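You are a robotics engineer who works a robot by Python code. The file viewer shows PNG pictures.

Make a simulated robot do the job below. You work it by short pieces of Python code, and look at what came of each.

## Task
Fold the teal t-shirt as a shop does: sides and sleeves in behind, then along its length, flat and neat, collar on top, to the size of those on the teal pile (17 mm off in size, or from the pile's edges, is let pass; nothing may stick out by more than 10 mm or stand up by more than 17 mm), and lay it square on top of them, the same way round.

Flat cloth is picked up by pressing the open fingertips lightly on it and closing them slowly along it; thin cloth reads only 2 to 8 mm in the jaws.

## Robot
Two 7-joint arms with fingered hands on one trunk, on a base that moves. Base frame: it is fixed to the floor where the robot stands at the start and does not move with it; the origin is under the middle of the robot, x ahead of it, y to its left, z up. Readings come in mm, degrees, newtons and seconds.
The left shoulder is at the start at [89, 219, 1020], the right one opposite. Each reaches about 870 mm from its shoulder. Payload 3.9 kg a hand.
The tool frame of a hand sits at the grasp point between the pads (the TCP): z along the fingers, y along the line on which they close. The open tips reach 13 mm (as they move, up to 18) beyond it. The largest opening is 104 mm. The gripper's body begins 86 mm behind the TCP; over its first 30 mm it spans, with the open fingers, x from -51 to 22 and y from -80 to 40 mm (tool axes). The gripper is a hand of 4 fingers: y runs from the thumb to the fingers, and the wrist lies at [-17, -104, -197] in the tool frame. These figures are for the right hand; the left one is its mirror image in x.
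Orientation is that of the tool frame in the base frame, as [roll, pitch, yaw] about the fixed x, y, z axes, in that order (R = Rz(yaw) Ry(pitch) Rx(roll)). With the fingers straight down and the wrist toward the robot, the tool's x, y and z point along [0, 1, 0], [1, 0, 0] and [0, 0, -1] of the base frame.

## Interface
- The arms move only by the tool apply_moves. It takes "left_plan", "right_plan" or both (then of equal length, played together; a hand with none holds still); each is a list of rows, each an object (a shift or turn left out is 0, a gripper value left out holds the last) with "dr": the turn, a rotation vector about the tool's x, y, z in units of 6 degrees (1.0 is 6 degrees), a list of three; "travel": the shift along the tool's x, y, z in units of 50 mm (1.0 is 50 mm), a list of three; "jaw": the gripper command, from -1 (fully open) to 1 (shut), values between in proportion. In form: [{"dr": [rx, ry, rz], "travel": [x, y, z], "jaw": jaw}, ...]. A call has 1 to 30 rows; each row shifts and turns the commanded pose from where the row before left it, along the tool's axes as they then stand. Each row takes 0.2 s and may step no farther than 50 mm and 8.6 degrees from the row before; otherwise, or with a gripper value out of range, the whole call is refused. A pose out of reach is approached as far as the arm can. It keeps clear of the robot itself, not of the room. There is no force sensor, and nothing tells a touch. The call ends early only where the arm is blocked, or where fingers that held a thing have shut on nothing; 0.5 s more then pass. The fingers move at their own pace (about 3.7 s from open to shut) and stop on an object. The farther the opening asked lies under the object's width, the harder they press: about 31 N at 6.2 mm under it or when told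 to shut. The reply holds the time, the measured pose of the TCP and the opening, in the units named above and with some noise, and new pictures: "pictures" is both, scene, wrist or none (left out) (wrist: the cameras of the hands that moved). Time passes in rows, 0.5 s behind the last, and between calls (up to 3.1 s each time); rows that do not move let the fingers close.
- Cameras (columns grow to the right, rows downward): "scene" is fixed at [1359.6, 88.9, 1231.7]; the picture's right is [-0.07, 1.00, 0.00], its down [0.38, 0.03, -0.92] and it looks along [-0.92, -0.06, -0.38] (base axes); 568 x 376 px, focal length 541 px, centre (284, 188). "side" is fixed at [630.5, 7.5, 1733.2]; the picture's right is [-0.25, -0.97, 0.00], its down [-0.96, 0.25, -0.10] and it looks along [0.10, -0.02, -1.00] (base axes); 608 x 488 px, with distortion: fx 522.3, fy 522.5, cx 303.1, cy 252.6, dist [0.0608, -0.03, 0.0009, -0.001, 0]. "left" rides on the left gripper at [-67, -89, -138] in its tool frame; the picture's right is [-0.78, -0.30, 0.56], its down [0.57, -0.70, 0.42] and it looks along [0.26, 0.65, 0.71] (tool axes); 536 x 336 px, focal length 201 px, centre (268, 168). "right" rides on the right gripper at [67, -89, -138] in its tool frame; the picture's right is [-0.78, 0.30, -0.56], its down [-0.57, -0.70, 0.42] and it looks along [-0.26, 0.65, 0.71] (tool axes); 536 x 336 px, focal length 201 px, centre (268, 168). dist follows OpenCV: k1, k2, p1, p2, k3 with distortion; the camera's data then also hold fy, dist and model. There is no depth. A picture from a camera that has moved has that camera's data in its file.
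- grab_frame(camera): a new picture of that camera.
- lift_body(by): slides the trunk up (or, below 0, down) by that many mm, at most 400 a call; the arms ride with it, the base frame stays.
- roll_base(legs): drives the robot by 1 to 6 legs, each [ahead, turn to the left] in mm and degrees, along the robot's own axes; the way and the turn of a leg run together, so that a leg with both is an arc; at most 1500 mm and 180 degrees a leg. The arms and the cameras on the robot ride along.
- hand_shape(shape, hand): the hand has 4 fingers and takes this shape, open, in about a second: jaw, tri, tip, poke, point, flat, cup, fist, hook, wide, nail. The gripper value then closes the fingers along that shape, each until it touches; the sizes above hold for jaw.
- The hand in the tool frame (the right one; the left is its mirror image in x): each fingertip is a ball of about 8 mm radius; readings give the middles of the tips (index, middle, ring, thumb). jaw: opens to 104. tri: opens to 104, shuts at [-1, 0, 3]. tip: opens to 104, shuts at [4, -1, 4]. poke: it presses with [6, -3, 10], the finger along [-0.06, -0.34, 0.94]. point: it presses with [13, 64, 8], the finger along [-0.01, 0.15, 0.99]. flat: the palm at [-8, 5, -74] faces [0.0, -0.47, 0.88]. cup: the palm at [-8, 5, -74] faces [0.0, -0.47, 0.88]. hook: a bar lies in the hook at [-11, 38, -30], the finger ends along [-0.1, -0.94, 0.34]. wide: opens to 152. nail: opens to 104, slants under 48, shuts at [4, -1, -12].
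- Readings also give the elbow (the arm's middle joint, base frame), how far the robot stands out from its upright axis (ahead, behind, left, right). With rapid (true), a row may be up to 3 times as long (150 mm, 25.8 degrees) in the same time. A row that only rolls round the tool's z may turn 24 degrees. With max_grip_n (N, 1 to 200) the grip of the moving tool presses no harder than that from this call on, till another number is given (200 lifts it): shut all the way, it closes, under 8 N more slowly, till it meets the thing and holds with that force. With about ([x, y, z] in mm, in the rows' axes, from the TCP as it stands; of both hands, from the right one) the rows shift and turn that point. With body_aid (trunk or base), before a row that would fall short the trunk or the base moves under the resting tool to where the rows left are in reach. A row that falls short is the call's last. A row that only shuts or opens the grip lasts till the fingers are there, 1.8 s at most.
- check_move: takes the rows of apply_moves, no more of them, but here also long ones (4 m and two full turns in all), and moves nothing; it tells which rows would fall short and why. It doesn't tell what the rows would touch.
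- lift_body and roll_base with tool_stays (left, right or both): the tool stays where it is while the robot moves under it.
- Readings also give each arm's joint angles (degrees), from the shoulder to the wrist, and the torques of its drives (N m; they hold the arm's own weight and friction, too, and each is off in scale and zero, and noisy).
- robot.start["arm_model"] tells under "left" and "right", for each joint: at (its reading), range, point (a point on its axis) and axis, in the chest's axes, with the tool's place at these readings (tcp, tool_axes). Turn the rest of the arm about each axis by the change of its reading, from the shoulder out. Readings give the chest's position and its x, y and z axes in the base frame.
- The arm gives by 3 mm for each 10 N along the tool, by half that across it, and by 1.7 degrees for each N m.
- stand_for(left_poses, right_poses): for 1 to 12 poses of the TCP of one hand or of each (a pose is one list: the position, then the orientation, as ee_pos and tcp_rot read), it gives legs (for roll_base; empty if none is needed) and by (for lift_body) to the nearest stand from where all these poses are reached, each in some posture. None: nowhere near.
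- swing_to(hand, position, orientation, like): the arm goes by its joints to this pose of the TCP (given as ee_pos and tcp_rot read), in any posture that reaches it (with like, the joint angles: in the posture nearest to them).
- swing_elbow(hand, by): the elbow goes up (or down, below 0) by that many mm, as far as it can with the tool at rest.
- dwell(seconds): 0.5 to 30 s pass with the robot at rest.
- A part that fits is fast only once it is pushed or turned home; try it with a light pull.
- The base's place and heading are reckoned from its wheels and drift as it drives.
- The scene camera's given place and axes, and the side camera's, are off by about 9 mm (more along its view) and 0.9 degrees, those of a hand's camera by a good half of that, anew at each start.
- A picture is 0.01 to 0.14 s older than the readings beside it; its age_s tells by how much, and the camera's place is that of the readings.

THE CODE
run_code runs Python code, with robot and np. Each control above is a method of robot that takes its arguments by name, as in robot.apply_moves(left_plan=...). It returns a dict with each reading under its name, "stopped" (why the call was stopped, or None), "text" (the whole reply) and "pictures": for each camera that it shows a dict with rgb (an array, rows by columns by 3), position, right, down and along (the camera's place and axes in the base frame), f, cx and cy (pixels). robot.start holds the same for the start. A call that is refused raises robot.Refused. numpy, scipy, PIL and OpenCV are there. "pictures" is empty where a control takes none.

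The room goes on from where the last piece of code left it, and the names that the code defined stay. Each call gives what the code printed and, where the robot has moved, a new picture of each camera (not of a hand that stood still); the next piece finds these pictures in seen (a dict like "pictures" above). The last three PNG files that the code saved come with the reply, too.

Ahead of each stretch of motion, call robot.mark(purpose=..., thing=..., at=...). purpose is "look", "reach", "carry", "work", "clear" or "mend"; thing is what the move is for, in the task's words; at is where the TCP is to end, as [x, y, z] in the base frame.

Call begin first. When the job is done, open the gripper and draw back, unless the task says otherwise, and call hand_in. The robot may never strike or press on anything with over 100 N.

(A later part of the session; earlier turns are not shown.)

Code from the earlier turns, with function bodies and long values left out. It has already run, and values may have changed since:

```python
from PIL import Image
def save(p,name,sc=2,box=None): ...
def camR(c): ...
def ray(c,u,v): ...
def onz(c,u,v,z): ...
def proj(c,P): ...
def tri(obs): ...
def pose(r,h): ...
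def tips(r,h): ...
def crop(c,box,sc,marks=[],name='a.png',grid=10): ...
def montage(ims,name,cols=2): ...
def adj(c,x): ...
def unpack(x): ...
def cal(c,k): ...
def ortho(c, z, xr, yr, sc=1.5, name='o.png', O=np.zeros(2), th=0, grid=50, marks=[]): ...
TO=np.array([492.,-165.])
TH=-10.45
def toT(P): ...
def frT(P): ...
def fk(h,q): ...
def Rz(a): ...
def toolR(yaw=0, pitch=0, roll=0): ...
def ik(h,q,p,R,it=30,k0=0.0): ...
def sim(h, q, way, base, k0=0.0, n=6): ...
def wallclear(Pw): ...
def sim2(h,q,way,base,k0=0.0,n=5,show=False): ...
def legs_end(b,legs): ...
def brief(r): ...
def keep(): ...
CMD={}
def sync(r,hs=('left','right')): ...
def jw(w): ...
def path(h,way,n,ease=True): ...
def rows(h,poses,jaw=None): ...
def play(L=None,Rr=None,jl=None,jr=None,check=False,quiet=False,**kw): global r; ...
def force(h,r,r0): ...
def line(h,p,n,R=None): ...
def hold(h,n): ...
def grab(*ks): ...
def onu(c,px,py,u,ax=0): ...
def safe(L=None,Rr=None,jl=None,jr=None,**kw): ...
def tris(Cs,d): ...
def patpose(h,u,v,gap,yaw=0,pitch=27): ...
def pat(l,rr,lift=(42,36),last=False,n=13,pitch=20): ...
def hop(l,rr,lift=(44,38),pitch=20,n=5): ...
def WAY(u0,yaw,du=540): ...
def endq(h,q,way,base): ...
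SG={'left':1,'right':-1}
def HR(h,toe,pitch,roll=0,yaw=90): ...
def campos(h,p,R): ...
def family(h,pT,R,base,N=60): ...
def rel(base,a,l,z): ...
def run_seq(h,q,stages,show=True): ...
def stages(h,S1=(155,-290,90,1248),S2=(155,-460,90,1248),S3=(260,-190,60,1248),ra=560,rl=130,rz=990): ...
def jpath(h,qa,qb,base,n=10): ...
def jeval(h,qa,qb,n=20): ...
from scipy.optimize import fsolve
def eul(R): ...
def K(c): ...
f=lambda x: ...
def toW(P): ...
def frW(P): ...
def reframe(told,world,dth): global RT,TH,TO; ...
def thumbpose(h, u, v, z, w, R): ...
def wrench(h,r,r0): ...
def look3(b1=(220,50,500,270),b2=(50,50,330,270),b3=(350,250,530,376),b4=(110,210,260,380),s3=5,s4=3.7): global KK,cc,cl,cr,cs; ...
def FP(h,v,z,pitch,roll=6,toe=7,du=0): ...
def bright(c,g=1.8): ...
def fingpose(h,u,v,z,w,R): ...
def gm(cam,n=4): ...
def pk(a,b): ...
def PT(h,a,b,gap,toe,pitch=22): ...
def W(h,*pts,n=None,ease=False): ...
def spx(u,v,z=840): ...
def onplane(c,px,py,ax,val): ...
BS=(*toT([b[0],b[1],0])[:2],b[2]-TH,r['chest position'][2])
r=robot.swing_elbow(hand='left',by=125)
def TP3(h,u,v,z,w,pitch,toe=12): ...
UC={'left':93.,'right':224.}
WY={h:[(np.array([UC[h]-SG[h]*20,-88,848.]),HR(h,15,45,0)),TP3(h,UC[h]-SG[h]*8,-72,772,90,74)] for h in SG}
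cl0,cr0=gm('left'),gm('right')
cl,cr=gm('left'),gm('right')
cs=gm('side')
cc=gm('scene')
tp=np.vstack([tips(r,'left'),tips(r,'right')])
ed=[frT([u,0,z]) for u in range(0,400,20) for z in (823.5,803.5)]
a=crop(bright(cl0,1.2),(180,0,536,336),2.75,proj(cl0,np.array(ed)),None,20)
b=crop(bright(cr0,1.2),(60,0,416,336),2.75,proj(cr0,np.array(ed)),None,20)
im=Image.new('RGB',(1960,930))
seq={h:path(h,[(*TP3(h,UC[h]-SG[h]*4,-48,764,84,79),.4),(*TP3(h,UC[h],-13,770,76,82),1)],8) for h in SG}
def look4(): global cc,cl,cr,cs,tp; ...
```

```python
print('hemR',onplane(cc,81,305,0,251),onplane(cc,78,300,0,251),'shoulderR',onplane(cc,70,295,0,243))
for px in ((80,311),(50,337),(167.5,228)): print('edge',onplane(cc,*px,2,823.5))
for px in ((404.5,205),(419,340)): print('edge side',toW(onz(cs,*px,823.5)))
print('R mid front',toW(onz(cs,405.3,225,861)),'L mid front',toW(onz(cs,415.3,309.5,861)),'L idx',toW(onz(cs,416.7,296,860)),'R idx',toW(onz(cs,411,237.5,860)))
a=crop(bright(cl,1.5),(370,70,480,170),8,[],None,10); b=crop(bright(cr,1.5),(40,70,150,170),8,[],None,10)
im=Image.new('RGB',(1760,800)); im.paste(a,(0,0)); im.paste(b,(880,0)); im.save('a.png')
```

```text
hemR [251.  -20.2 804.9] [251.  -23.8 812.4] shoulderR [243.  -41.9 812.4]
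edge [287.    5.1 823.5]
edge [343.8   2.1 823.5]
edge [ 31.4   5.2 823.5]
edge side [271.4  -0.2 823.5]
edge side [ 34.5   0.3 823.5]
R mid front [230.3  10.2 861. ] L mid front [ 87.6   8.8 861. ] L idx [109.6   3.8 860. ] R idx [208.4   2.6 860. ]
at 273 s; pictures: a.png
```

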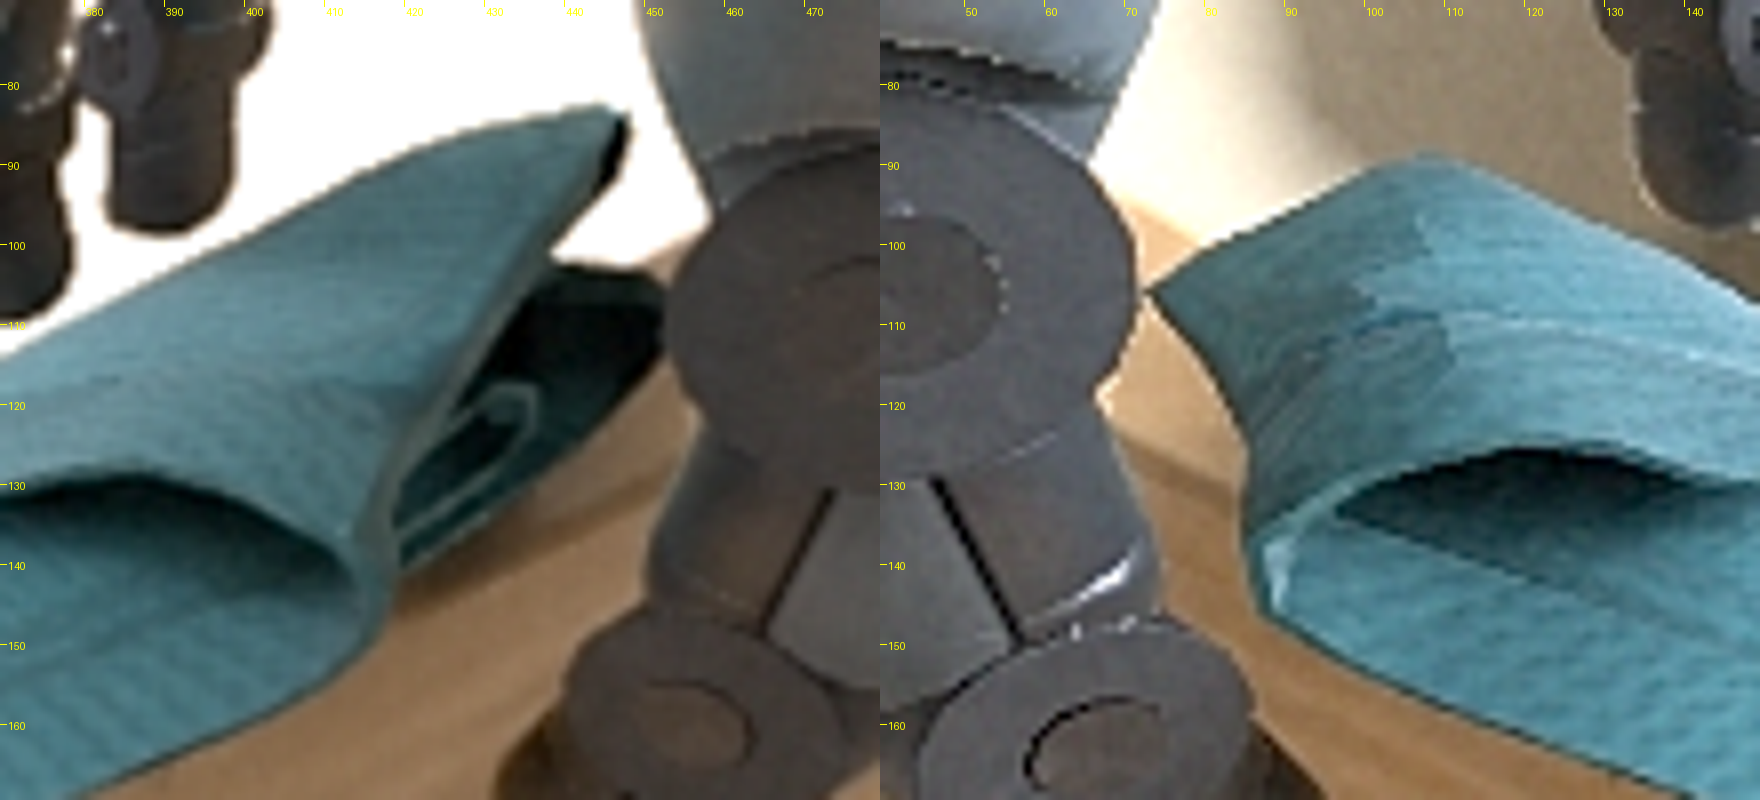

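```python
prof=[(-9,775,76,81),(-5,782,72,80),(-7,789,67,78),(-11,797,62,76),(-11.5,805,57,74),(-11.5,812,52,72),(-11.5,817,47,70),(-11.5,820,42,68),(-11.5,821,37,67),(-11,821,32,66),(-11,821,27,65),(-11,821,22,64),(-11,821,17,63),(-11,821,13,62),(-11,821,7,62),(-11,821,4,62),(-11,821,4,62),(-11,821,4,62)]
seq={h:[TP3(h,UC[h],v,z,w,p) for v,z,w,p in prof] for h in SG}
js=[jw(w) if w>=13 else 1.0 for v,z,w,p in prof]
x=safe(seq['left'],seq['right'],js,js,quiet=True)
for h in SG: print(r[h+'_fingertips'])
look4()
```

```text
left err [ 0.2 -0.1  1.1] ang [-0.2  0.2  0. ] w 9.0 tq [4.01, 4.2, 1.98, 4.47, -0.03, 0.11, -0.02]
right err [0.1 0.3 0.4] ang [-0.3  0.  -0. ] w 11.9 tq [4.61, 2.8, 1.95, 3.92, -0.4, -0.25, 0.11]
[[-7.7, 12.6, 4.4], [11.8, 12.4, 3.7], [29.8, 7.8, 0.7], [-0.7, -5.7, -0.2]]
[[8.2, 11.6, 3.0], [-11.2, 14.5, 3.5], [-30.3, 10.4, 0.5], [1.4, -8.0, 0.9]]
[[103.2  -1.1 841.4]
 [ 84.    2.2 841.6]
 [ 65.4   1.2 838.9]
 [ 93.7 -12.  827.3]
 [213.9  -2.5 840.5]
 [232.5   3.3 842.8]
 [252.2   2.8 840.6]
 [222.9 -11.8 824.1]]
at 277 s; pictures: scene, right, left, side, a.png
```

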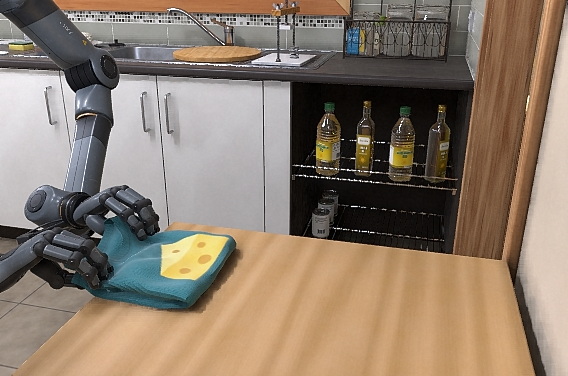

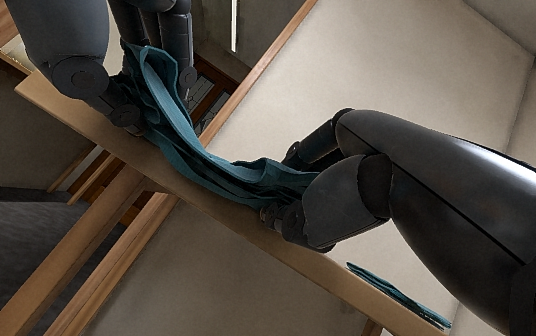

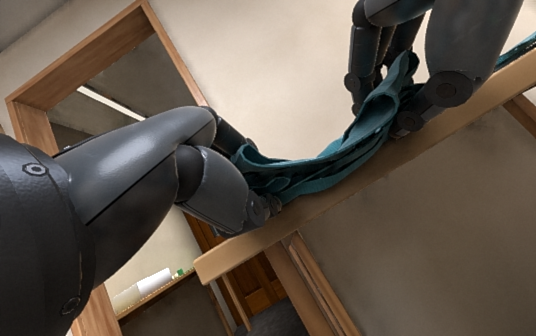

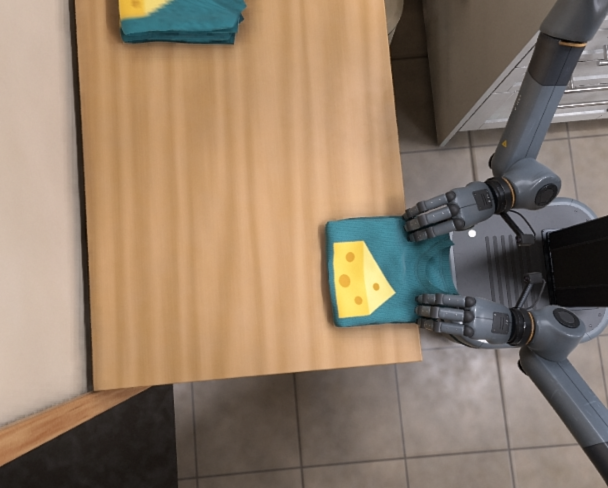

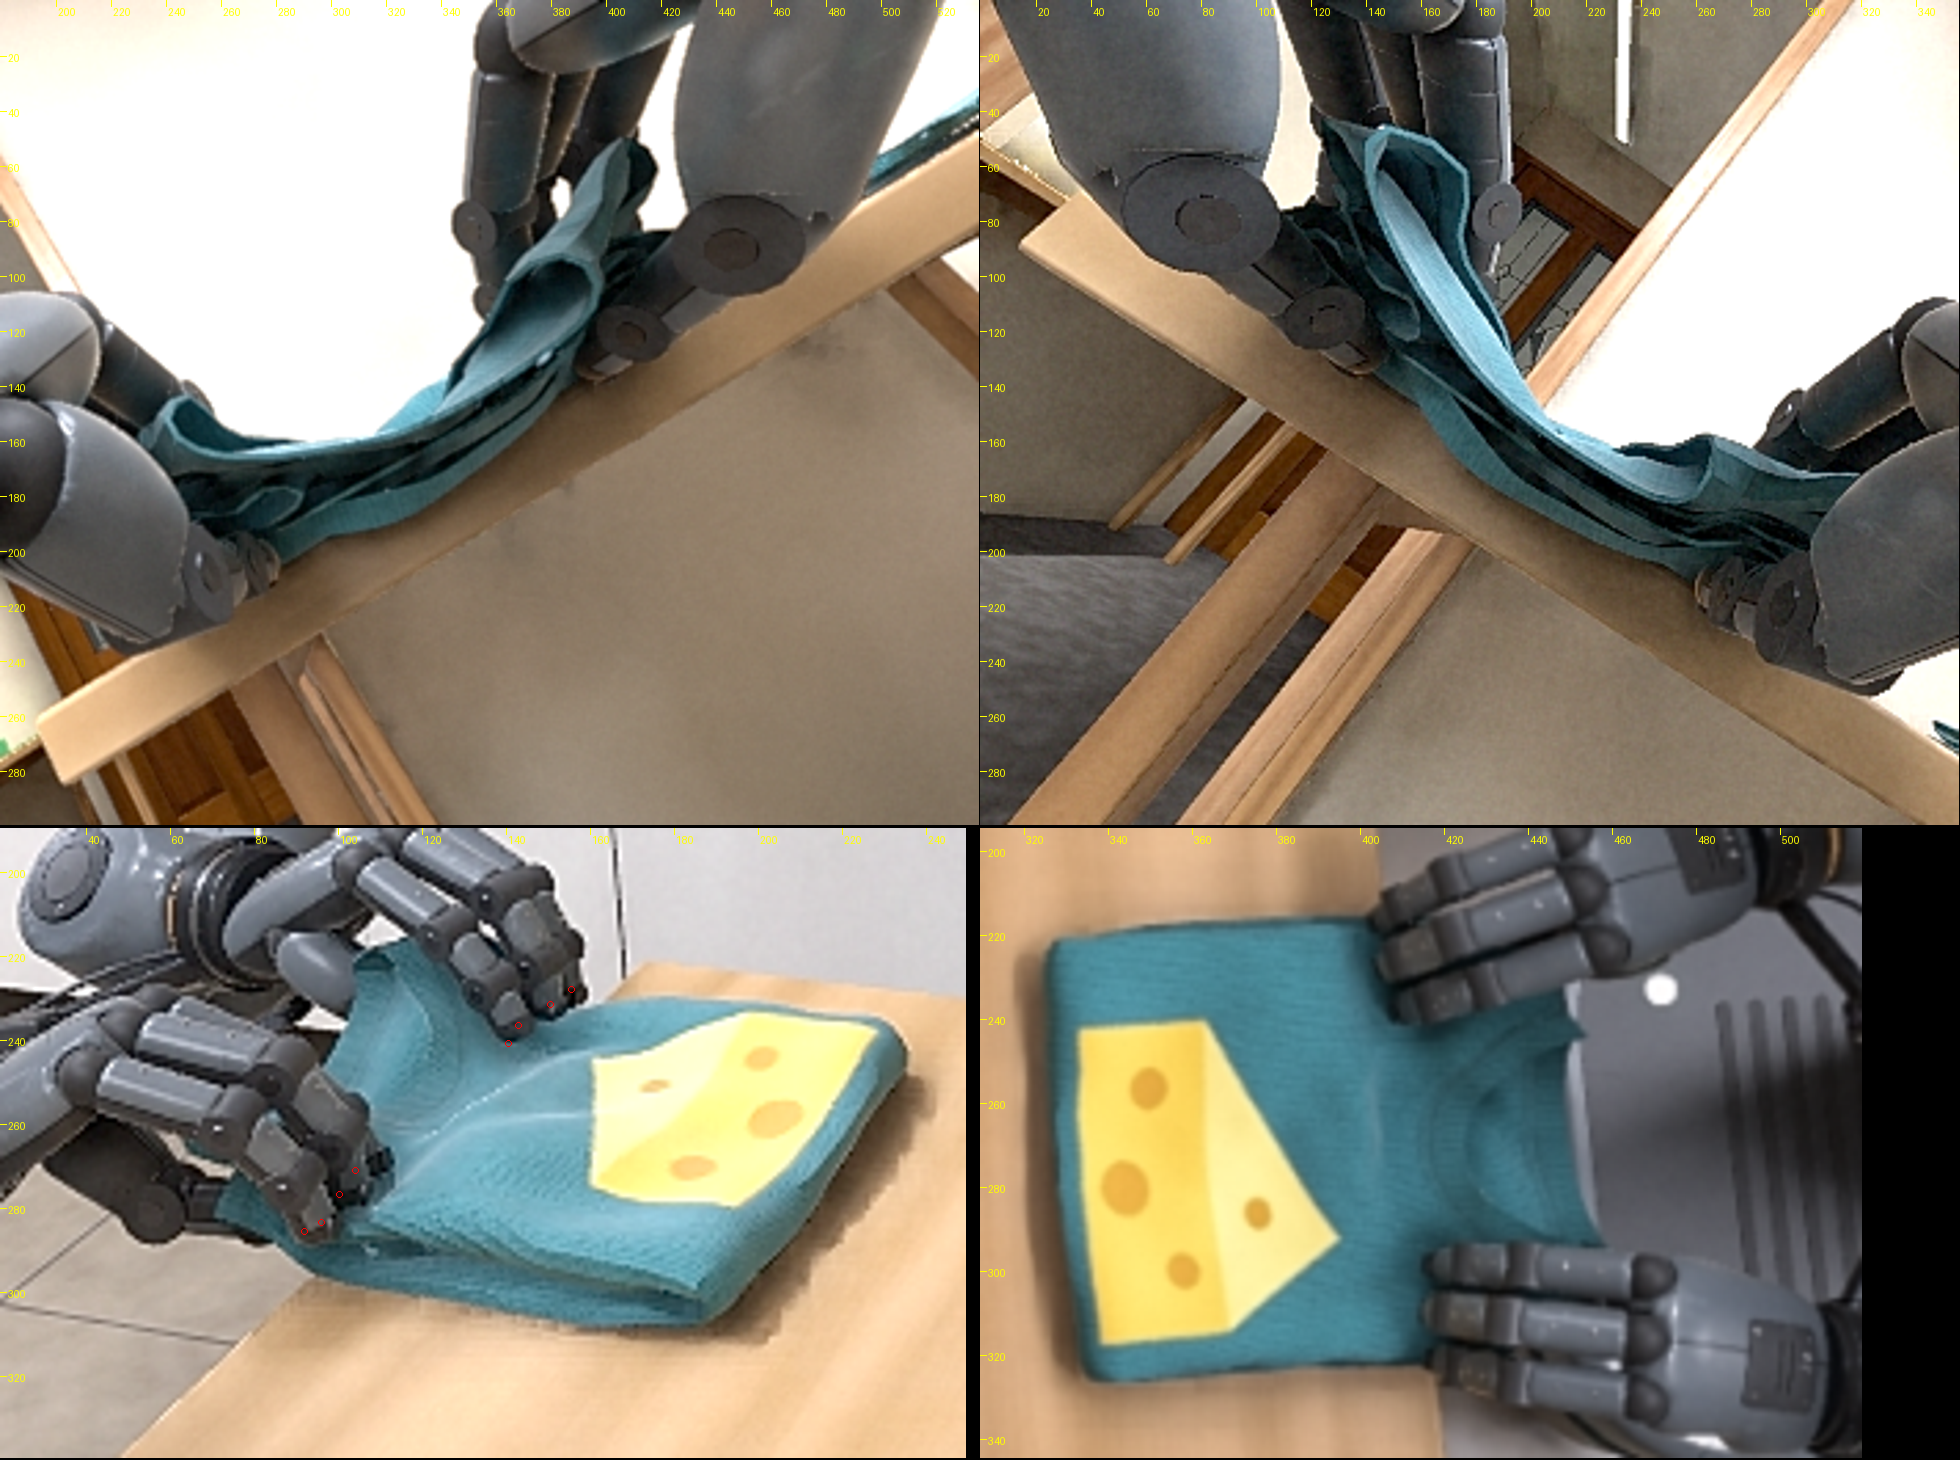

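```python
print(CMD['left'][0],CMD['right'][0])
UC={'left':93.3,'right':223.7}
def CP(h,v,z,pitch,du=0,toe=12,roll=0): return (np.array([UC[h]+du,v,z]),HR(h,toe,pitch,roll))
robot.mark(purpose='carry',thing='folded teal t-shirt to the teal pile',at=frT([695,316,885]).tolist())
seq={h:path(h,[CP(h,-4,858,57),CP(h,15,895,50),CP(h,44,927,42)],10) for h in SG}
x=safe(seq['left'],seq['right'],quiet=True)
s_,c_=grab('side','scene'); cs,cc=cal(s_,'side'),cal(c_,'scene')
a=crop(bright(cc,1.2),(40,150,270,340),4.2,[],None,20); b=crop(cs,(290,190,500,360),4.2,[],None,20)
im=Image.new('RGB',(1880,800)); im.paste(a,(0,0)); im.paste(b,(980,0)); im.save('a.png')
```

```text
[ 93.4  -9.  831.2] [223.6  -9.  831.2]
left err [ 0.9 -0.  -0.5] ang [-0.1 -0.1  0.3] w 6.1 tq [7.47, 4.28, 5.44, 5.98, -0.93, -0.29, 0.05]
right err [-0.2  0.  -0.4] ang [0.  0.2 0.1] w 5.4 tq [7.01, 3.71, 4.85, 4.94, -1.25, -0.45, 0.18]
at 280 s; pictures: scene, right, left, side, a.png
```

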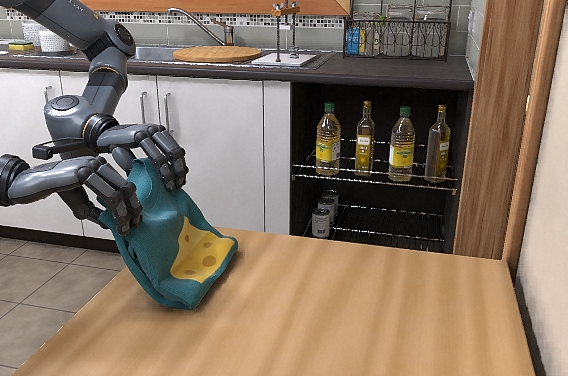

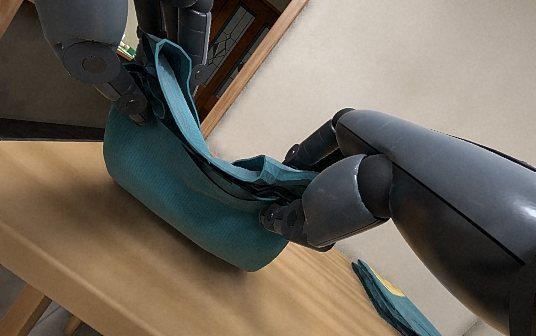

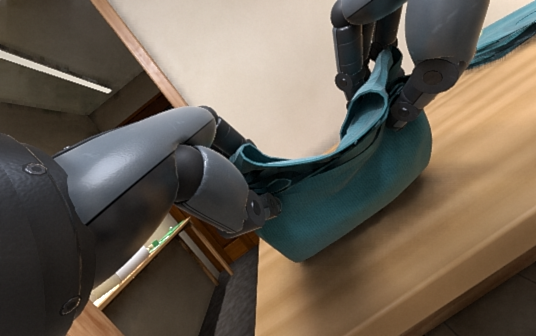

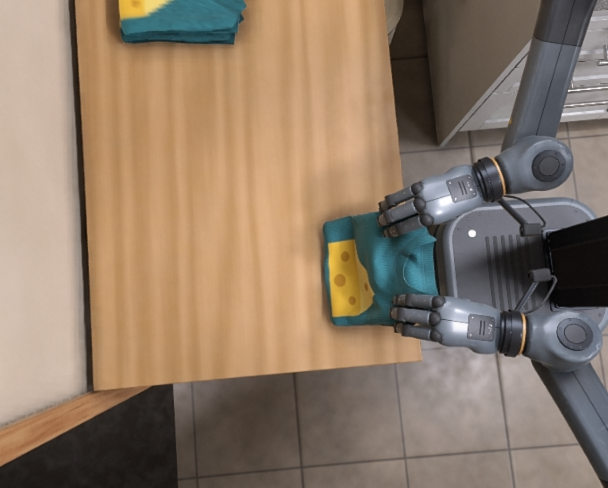

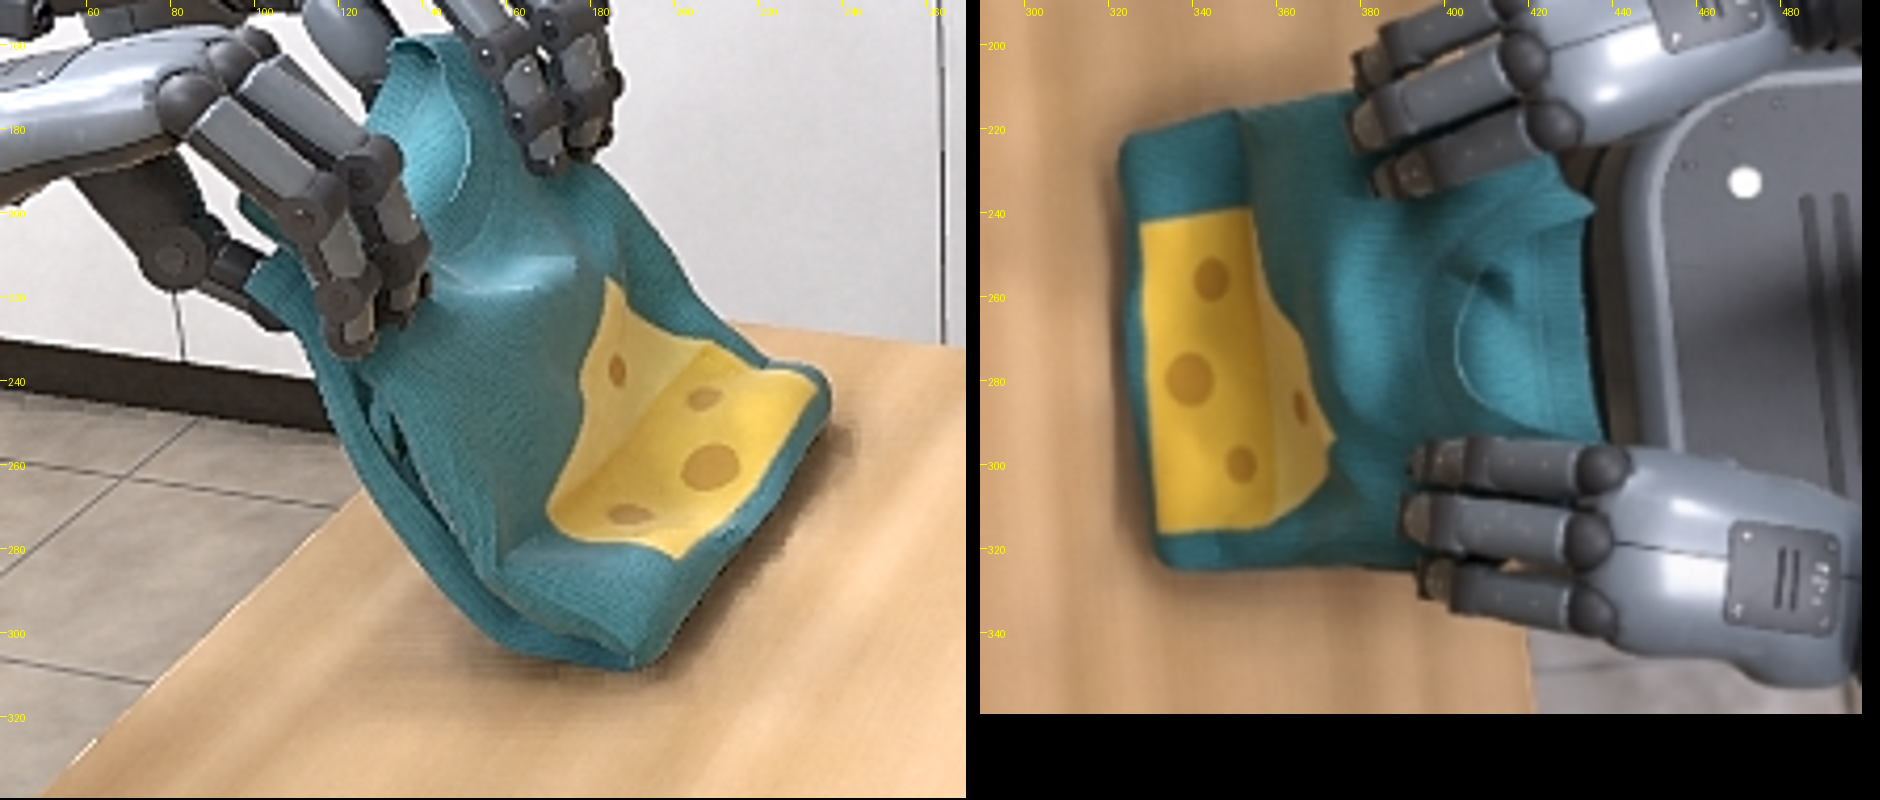

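```python
seq={h:path(h,[CP(h,75,965,33),CP(h,105,1005,23),CP(h,118,1062,18)],12) for h in SG}
x=safe(seq['left'],seq['right'])
s_,c_=grab('side','scene'); cs,cc=cal(s_,'side'),cal(c_,'scene')
a=crop(bright(cc,1.2),(70,80,300,300),4.2,[],None,20); b=crop(cs,(270,170,480,360),4.2,[],None,20)
im=Image.new('RGB',(1880,930)); im.paste(a,(0,0)); im.paste(b,(980,0)); im.save('a.png')
```

```text
t 282.6 stopped None
left T [  94.3  118.6 1061.7] rot [162.0, -0.1, 156.4] w 5.8 elbow [-273.1 -173.4 1174.9] q [49.2, 60.5, -60.3, 129.7, 18.9, -70.2, 74.9]
right T [ 223.5  118.4 1061.6] rot [161.8, -0.2, -179.5] w 3.6 elbow [ 590.7 -182.1 1209.9] q [58.5, 62.9, -69.6, 128.6, 20.6, -65.1, 79.8]
base T [ 151.2 -453.4] 88.65 chest [555.1, -632.1, 1247.2]
left err [ 1.   0.6 -0.3] ang [-0.   0.   0.2] w 5.8 tq [12.69, 5.37, 8.41, 2.07, -1.39, 0.28, 0.01]
right err [-0.2  0.4 -0.4] ang [-0.2  0.2  0.1] w 3.6 tq [11.49, 4.48, 7.36, 1.24, -1.69, 0.09, 0.13]
at 283 s; pictures: scene, right, left, side, a.png
```

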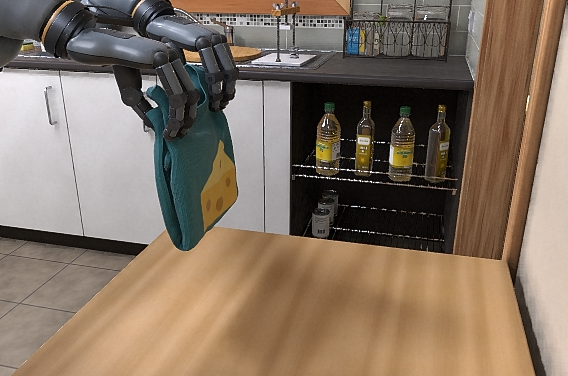

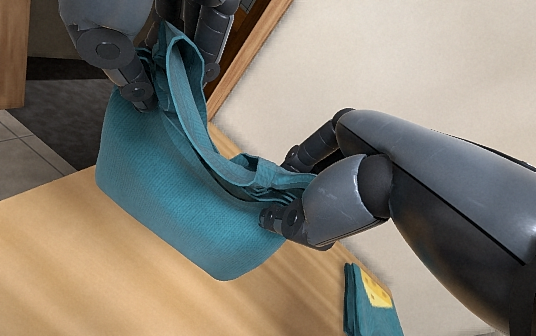

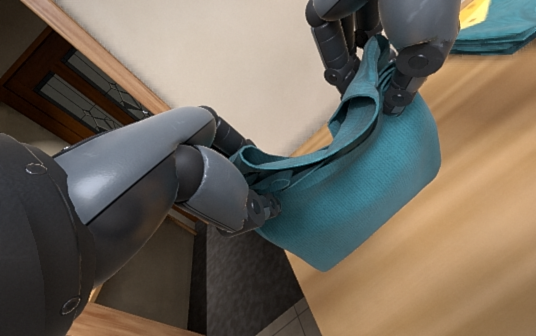

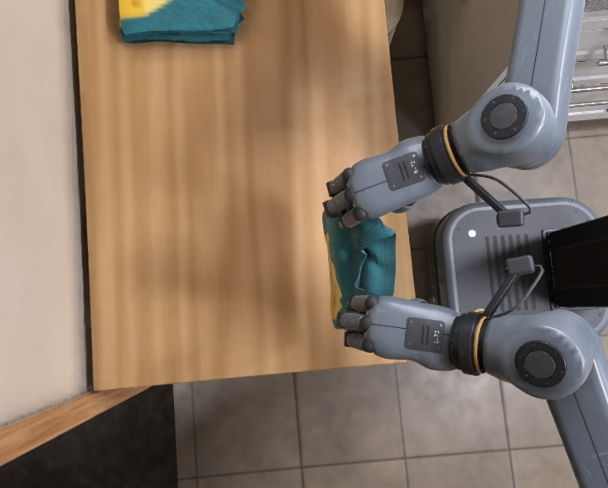

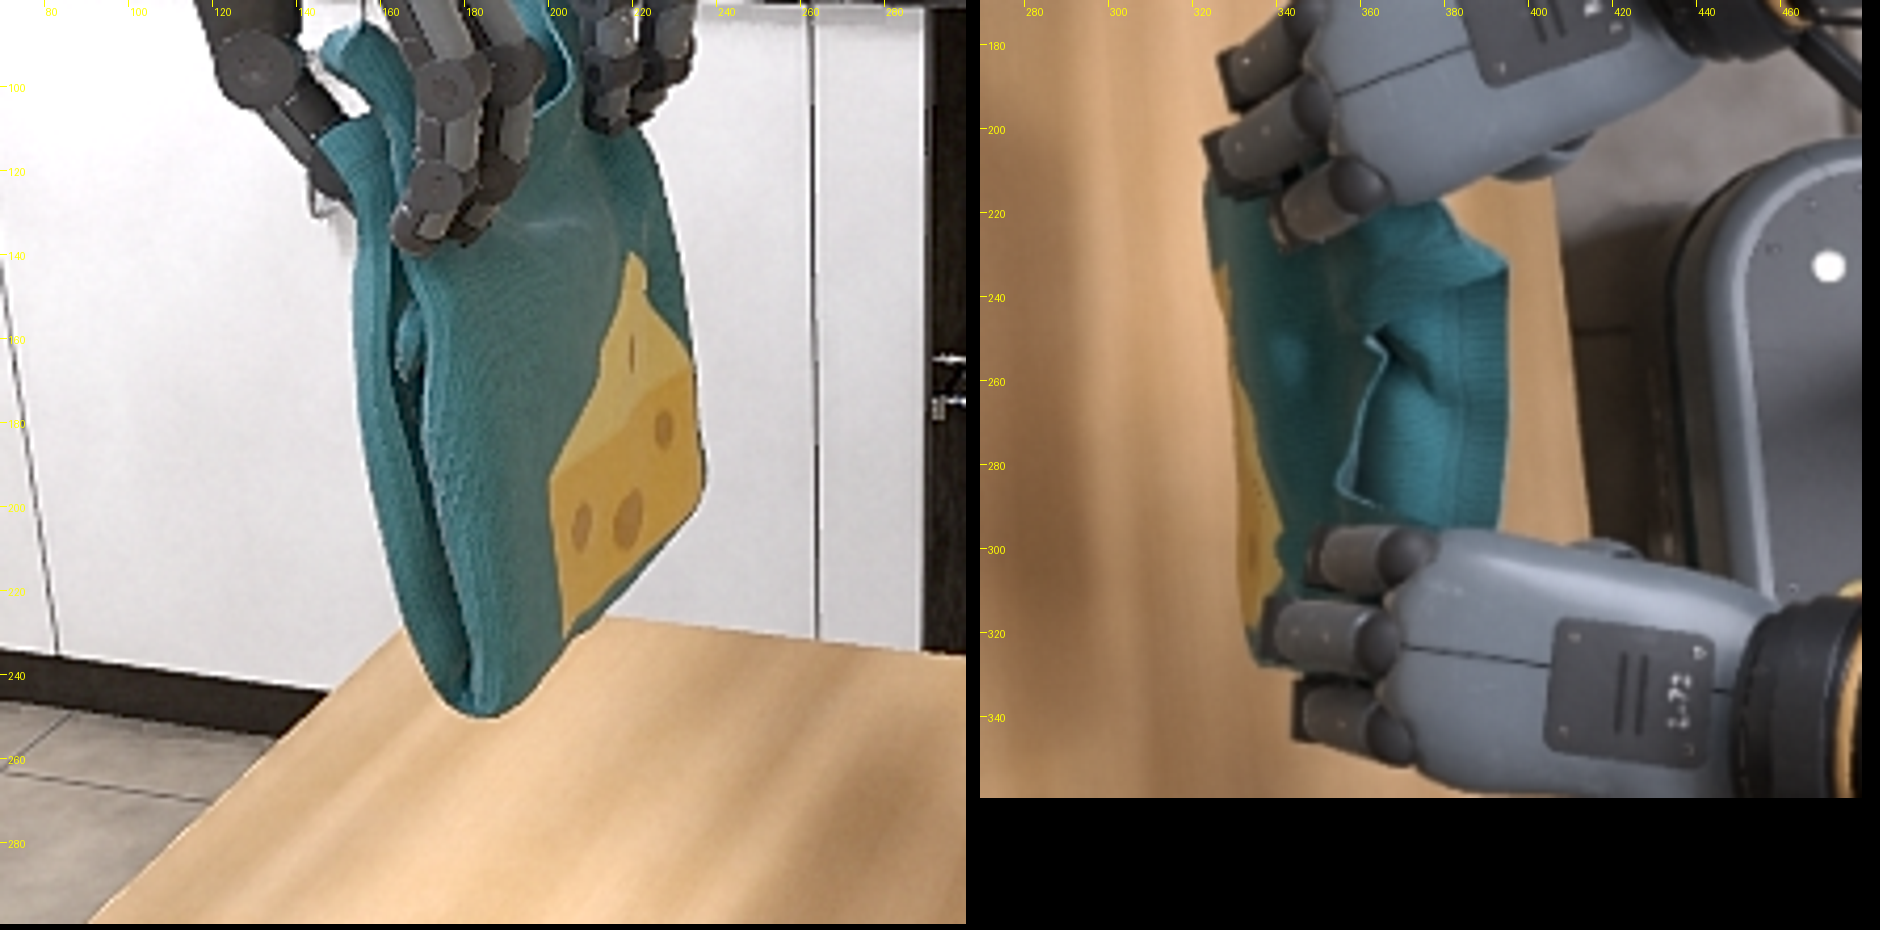

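```python
print('bottom R',onplane(cc,184.5,250,0,248),'bottom L',onplane(cc,233,202,0,70))
for h in SG: print(r[h+'_fingertips'])
qn={h:np.array(r[h+'_joint angles']) for h in SG}
def pileway(h):
    u=696-SG[h]*65; H=lambda p:HR(h,12,p,0)
    return [((u,300,1062),H(18)),((u,455,1055),H(18)),((u,455,1020),H(20)),((u,370,965),H(40)),((u,316,882),H(52)),((u,240,880),H(50)),((u,230,940),H(22)),((u,390,830),H(22)),((u,240,830),H(22))]
for legs in ([(300,-32)],[(330,-22)],[(150,-55),(175,30)]):
    e=legs_end(BS[:3],legs); print('legs',legs,e)
    for h in SG: sim2(h,qn[h],pileway(h),(*e,1247),0,n=10,show=True)
```

```text
bottom R [248.  140.2 911.8] bottom L [ 70.  140.8 903.6]
[[-8.0, 12.0, 3.2], [10.8, 11.5, 3.2], [29.9, 5.8, 0.7], [-0.7, -6.5, 1.0]]
[[8.2, 9.9, 4.1], [-11.1, 10.8, 3.5], [-29.8, 3.9, 1.2], [1.1, -11.0, 1.9]]
legs [(300, -32)] [ 239.5 -170.8   56.7]
left (631, 300, 1062) err 0 q [  72.   20.  -73.   94.   20. -104.  101.] elbow [ 253.  261. 1180.] wrist [ 581.  147. 1217.]
left (631, 455, 1055) err 0 q [ 71.  24. -69.  75.  20. -83.  89.] elbow [ 234.  274. 1184.] wrist [ 581.  302. 1210.]
left (631, 455, 1020) err 0 q [ 69.  23. -71.  73.  15. -81.  92.] elbow [ 232.  269. 1167.] wrist [ 580.  297. 1169.]
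left (631, 370, 965) err 0 q [ 60.  16. -84.  75. -12. -92. 109.] elbow [ 237.  237. 1112.] wrist [ 572.  172. 1048.]
left (631, 316, 882) err 0 q [ 51.   2. -94.  54. -26. -94. 122.] elbow [ 260.  171. 1061.] wrist [569. 105. 921.]
left (631, 240, 880) err 0 q [  47.   -3.  -94.   58.  -29. -101.  119.] elbow [ 265.  142. 1045.] wrist [569.  31. 926.]
left (631, 230, 940) err 0 q [  50.    4.  -76.   84.   -9. -103.  101.] elbow [ 253.  183. 1065.] wrist [ 579.   67. 1083.]
left (631, 390, 830) err 0 q [ 53.   8. -80.  54.  -4. -72. 108.] elbow [ 249.  200. 1076.] wrist [579. 227. 973.]
left (631, 240, 830) err 0 q [ 46.   1. -83.  67. -10. -90. 111.] elbow [ 250.  159. 1045.] wrist [579.  77. 973.]
right (761, 300, 1062) err 0 q [ 73.  74. -75.  99. 104. -26. -12.] elbow [ 761. -196. 1283.] wrist [ 811.  147. 1217.]
right (761, 455, 1055) err 0 q [ 79.  37. -67.  50. 109. -38. -29.] elbow [ 693.  -29. 1242.] wrist [ 811.  302. 1210.]
right (761, 455, 1020) err 0 q [ 75.  36. -66.  49. 109. -34. -34.] elbow [ 691.  -30. 1221.] wrist [ 812.  297. 1169.]
right (761, 370, 965) err 0 q [ 42.  47. -40.  77. 118. -22. -58.] elbow [ 721. -159. 1120.] wrist [ 820.  172. 1048.]
right (761, 316, 882) err 0 q [ 23.  29. -11.  67. 124. -41. -94.] elbow [ 649. -182. 1026.] wrist [823. 105. 921.]
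right (761, 240, 880) err 0 q [ 10.  37.  -9.  83. 125. -40. -89.] elbow [ 647. -259. 1022.] wrist [823.  31. 926.]
right (761, 230, 940) err 0 q [ 49.  77. -67. 105. 106. -13. -28.] elbow [ 759. -251. 1226.] wrist [ 813.   67. 1083.]
right (761, 390, 830) err 0 q [ 53.  29. -51.  44. 111. -29. -60.] elbow [ 672.  -64. 1115.] wrist [813. 227. 973.]
right (761, 240, 830) err 0 q [ 36.  61. -57.  88. 111. -16. -48.] elbow [ 738. -226. 1138.] wrist [813.  77. 973.]
legs [(330, -22)] [ 221.3 -133.    66.7]
left (631, 300, 1062) err 0 q [  79.    1.  -76.   80.   22. -101.  101.] elbow [ 246.  243. 1188.] wrist [ 581.  147. 1217.]
left (631, 455, 1055) err 0 q [ 79.   4. -73.  60.  22. -80.  89.] elbow [ 235.  256. 1195.] wrist [ 581.  302. 1210.]
left (631, 455, 1020) err 0 q [ 76.   3. -76.  58.  18. -77.  93.] elbow [ 234.  250. 1178.] wrist [ 580.  297. 1169.]
left (631, 370, 965) err 0 q [ 67.  -3. -91.  61.  -7. -88. 111.] elbow [ 236.  218. 1124.] wrist [ 572.  172. 1048.]
left (631, 316, 882) err 0 q [  55.  -20. -105.   33.  -18.  -87.  125.] elbow [ 259.  128. 1074.] wrist [569. 105. 921.]
left (631, 240, 880) err 47 q [  53.  -21. -108.   39.  -16.  -96.  123.] elbow [ 257.  121. 1067.] wrist [561.  55. 916.]
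left (631, 230, 940) err 0 q [  62.  -11.  -86.   71.    3. -100.  108.] elbow [ 252.  184. 1105.] wrist [ 579.   67. 1083.]
left (631, 390, 830) err 0 q [ 62. -15. -94.  32.   8. -65. 111.] elbow [ 260.  166. 1099.] wrist [579. 227. 973.]
left (631, 240, 830) err 0 q [ 55. -17. -95.  51.   1. -86. 115.] elbow [ 253.  143. 1075.] wrist [579.  77. 973.]
right (761, 300, 1062) err 0 q [ 63.  98. -72. 110. 119. -22. -24.] elbow [ 739. -183. 1317.] wrist [ 811.  147. 1217.]
right (761, 455, 1055) err 0 q [ 72.  67. -74.  77. 112. -30. -22.] elbow [ 730.  -36. 1268.] wrist [ 811.  302. 1210.]
right (761, 455, 1020) err 0 q [ 68.  65. -72.  76. 113. -25. -26.] elbow [ 730.  -37. 1248.] wrist [ 812.  297. 1169.]
right (761, 370, 965) err 0 q [ 21.  64. -25.  89. 128. -21. -64.] elbow [ 723. -156. 1133.] wrist [ 820.  172. 1048.]
right (761, 316, 882) err 0 q [  5.  39.   1.  78. 131. -42. -94.] elbow [ 643. -177. 1027.] wrist [823. 105. 921.]
right (761, 240, 880) err 0 q [ -8.  42.   7.  89. 133. -43. -93.] elbow [ 631. -244. 1034.] wrist [823.  31. 926.]
right (761, 230, 940) err 0 q [  6.  91. -26. 110. 127. -16. -49.] elbow [ 734. -237. 1242.] wrist [ 813.   67. 1083.]
right (761, 390, 830) err 0 q [ 38.  54. -50.  69. 115. -22. -54.] elbow [ 710.  -74. 1125.] wrist [813. 227. 973.]
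right (761, 240, 830) err 0 q [  9.  73. -33.  96. 122. -18. -61.] elbow [ 723. -213. 1151.] wrist [813.  77. 973.]
legs [(150, -55), (175, 30)] [ 335.1 -197.1   63.7]
left (631, 300, 1062) err 0 q [  68.   28.  -73.  108.   18. -103.   99.] elbow [ 250.  248. 1172.] wrist [ 581.  147. 1217.]
left (631, 455, 1055) err 0 q [ 68.  31. -67.  86.  19. -81.  86.] elbow [ 237.  252. 1176.] wrist [ 581.  302. 1210.]
left (631, 455, 1020) err 0 q [ 65.  30. -70.  84.  13. -79.  89.] elbow [ 235.  247. 1159.] wrist [ 580.  297. 1169.]
left (631, 370, 965) err 0 q [ 55.  24. -83.  88. -18. -89. 106.] elbow [ 233.  218. 1100.] wrist [ 572.  172. 1048.]
left (631, 316, 882) err 0 q [ 46.  13. -92.  71. -37. -93. 119.] elbow [ 254.  165. 1047.] wrist [569. 105. 921.]
left (631, 240, 880) err 0 q [ 40.   9. -92.  76. -41. -99. 114.] elbow [ 256.  136. 1024.] wrist [569.  31. 926.]
left (631, 230, 940) err 0 q [  42.   13.  -75.   99.  -16. -102.   94.] elbow [ 248.  158. 1038.] wrist [ 579.   67. 1083.]
left (631, 390, 830) err 0 q [ 48.  17. -78.  69. -10. -71. 104.] elbow [ 247.  184. 1063.] wrist [579. 227. 973.]
left (631, 240, 830) err 0 q [ 38.  12. -82.  83. -19. -89. 105.] elbow [ 243.  142. 1023.] wrist [579.  77. 973.]
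right (761, 300, 1062) err 0 q [ 68.  81. -77. 115.  66. -22.  28.] elbow [ 860. -196. 1283.] wrist [ 811.  147. 1217.]
right (761, 455, 1055) err 0 q [ 78.  50. -78.  76.  86. -26.   6.] elbow [ 809.  -48. 1255.] wrist [ 811.  302. 1210.]
right (761, 455, 1020) err 0 q [ 74.  49. -79.  76.  83. -21.   8.] elbow [ 809.  -49. 1237.] wrist [ 812.  297. 1169.]
right (761, 370, 965) err 0 q [ 33.  52. -51.  92.  33.  -2.  27.] elbow [ 816. -174. 1103.] wrist [ 820.  172. 1048.]
right (761, 316, 882) err 0 q [ 17.  44. -45.  84.  29.  21.  17.] elbow [ 775. -219. 1044.] wrist [823. 105. 921.]
right (761, 240, 880) err 0 q [  4.  52. -40.  97.  28.  20.  16.] elbow [ 778. -291. 1057.] wrist [823.  31. 926.]
right (761, 230, 940) err 0 q [ 22.  75. -49. 117.  39. -15.  29.] elbow [ 846. -271. 1172.] wrist [ 813.   67. 1083.]
right (761, 390, 830) err 0 q [ 50.  43. -75.  71.  58.  -5.  13.] elbow [ 797.  -92. 1122.] wrist [813. 227. 973.]
right (761, 240, 830) err 0 q [ 18.  60. -52. 101.  36. -10.  19.] elbow [ 817. -250. 1099.] wrist [813.  77. 973.]
at 283 s; pictures: none, as the robot has not moved
```

```python
f=lambda x: legs_end(BS[:3],[(x[0],-42),(x[1],9.4)])[:2]-[288,-186]
xx=fsolve(f,[120,180]); print(xx); legs=[[float(xx[0]),-42],[float(xx[1]),9.4]]
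e=legs_end(BS[:3],legs)
for h in SG: sim2(h,qn[h],pileway(h),(*e,1247),0,n=10,show=True)
robot.mark(purpose='carry',thing='folded teal t-shirt to the teal pile',at=frT([695,316,885]).tolist())
if xx.min()>50:
    r=robot.roll_base(legs=legs); brief(r); sync(r)
```

```text
[219.2  88.6]
left (631, 300, 1062) err 0 q [  69.   30.  -73.  106.   20. -106.  102.] elbow [ 257.  270. 1177.] wrist [ 581.  147. 1217.]
left (631, 455, 1055) err 0 q [ 66.  34. -66.  86.  19. -85.  88.] elbow [ 234.  278. 1177.] wrist [ 581.  302. 1210.]
left (631, 455, 1020) err 0 q [ 64.  33. -69.  84.  14. -82.  92.] elbow [ 232.  273. 1160.] wrist [ 580.  297. 1169.]
left (631, 370, 965) err 0 q [ 55.  26. -82.  87. -16. -93. 108.] elbow [ 237.  243. 1104.] wrist [ 572.  172. 1048.]
left (631, 316, 882) err 0 q [ 47.  13. -91.  68. -33. -96. 120.] elbow [ 260.  186. 1050.] wrist [569. 105. 921.]
left (631, 240, 880) err 0 q [  41.    8.  -90.   71.  -37. -103.  115.] elbow [ 264.  154. 1029.] wrist [569.  31. 926.]
left (631, 230, 940) err 0 q [  43.   13.  -73.   95.  -14. -105.   97.] elbow [ 255.  182. 1044.] wrist [ 579.   67. 1083.]
left (631, 390, 830) err 0 q [ 48.  19. -77.  68.  -8. -74. 106.] elbow [ 245.  209. 1066.] wrist [579. 227. 973.]
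left (631, 240, 830) err 0 q [ 40.  11. -81.  80. -16. -93. 108.] elbow [ 249.  165. 1028.] wrist [579.  77. 973.]
right (761, 300, 1062) err 0 q [ 76.  71. -80. 105.  87. -22.   7.] elbow [ 807. -199. 1284.] wrist [ 811.  147. 1217.]
right (761, 455, 1055) err 0 q [ 80.  36. -72.  57. 102. -33. -17.] elbow [ 737.  -41. 1244.] wrist [ 811.  302. 1210.]
right (761, 455, 1020) err 0 q [ 76.  34. -71.  56. 102. -29. -21.] elbow [ 736.  -43. 1223.] wrist [ 812.  297. 1169.]
right (761, 370, 965) err 0 q [ 46.  47. -51.  83. 106. -12. -43.] elbow [ 771. -168. 1128.] wrist [ 820.  172. 1048.]
right (761, 316, 882) err 0 q [ 20.  25. -13.  75. 117. -35. -89.] elbow [ 676. -202. 1010.] wrist [823. 105. 921.]
right (761, 240, 880) err 0 q [  8.  33. -12.  90. 118. -33. -84.] elbow [ 677. -279. 1008.] wrist [823.  31. 926.]
right (761, 230, 940) err 0 q [  85.   73. -110.  109.  128.    5.  -35.] elbow [ 805. -204. 1308.] wrist [ 813.   67. 1083.]
right (761, 390, 830) err 0 q [ 58.  31. -69.  52. 119. -18. -51.] elbow [ 728.  -75. 1134.] wrist [813. 227. 973.]
right (761, 240, 830) err 0 q [ 58.  62. -88.  94. 119.   2. -41.] elbow [ 801. -196. 1196.] wrist [813.  77. 973.]
t 286.7 stopped None
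left T [ 549.6  328.2 1061.6] rot [162.3, -0.2, 123.9] w 5.8 elbow [  82.9  280.5 1179. ] q [50.0, 61.0, -61.0, 129.6, 19.6, -69.7, 75.1]
right T [ 658.7  258.8 1061.2] rot [162.2, -0.2, 148.0] w 2.9 elbow [ 807.7 -190.1 1210. ] q [58.6, 62.7, -69.5, 128.4, 21.1, -65.2, 79.5]
base T [ 295.5 -189.3] 56.150000000000006 chest [745.1, -398.2, 1247.5]
at 287 s; pictures: scene, right, left, side
```

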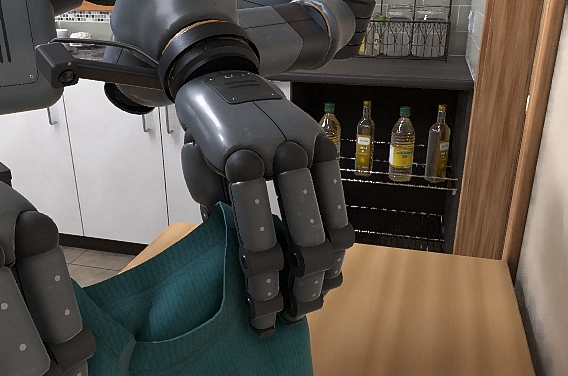

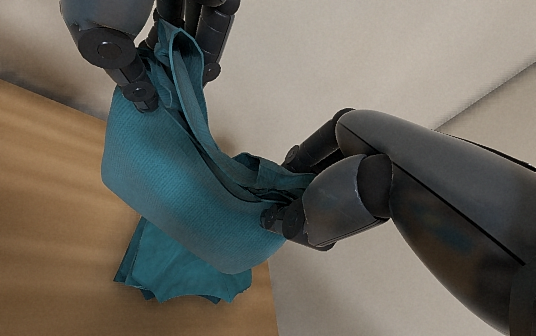

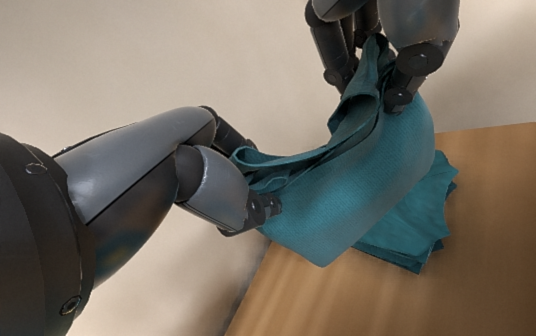

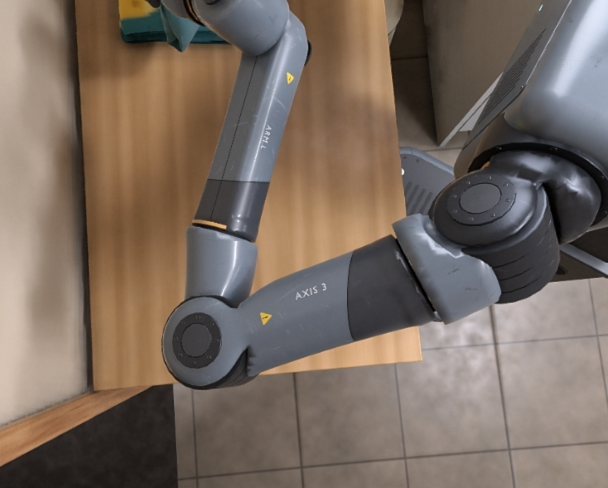

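```python
cl,cr=gm('left',3),gm('right',3)
ims=[ortho(bright(cl,1.6),857,(560,880),(200,520),3,None,TO,TH,20),ortho(bright(cr,1.6),857,(560,880),(200,520),3,None,TO,TH,20)]
im=Image.new('RGB',(2*ims[0].width,ims[0].height))
for i,x in enumerate(ims): im.paste(x,(i*x.width,0))
im.save('a.png')
a=crop(bright(cl,1.8),(340,135,480,290),6,[],None,10); b=crop(bright(cr,1.8),(100,200,270,320),6,[],None,10)
im=Image.new('RGB',(1870,930)); im.paste(a,(0,0)); im.paste(b,(850,0)); im.save('b.png')
ims=[ortho(bright(cl,1.3),823.5,(400,900),(100,600),1.9,None,TO,TH,20),ortho(bright(cr,1.3),823.5,(400,900),(100,600),1.9,None,TO,TH,20)]
im=Image.new('RGB',(2*ims[0].width,ims[0].height))
for i,x in enumerate(ims): im.paste(x,(i*x.width,0))
im.save('c.png')
```

```text
at 289 s; pictures: a.png, b.png, c.png
```

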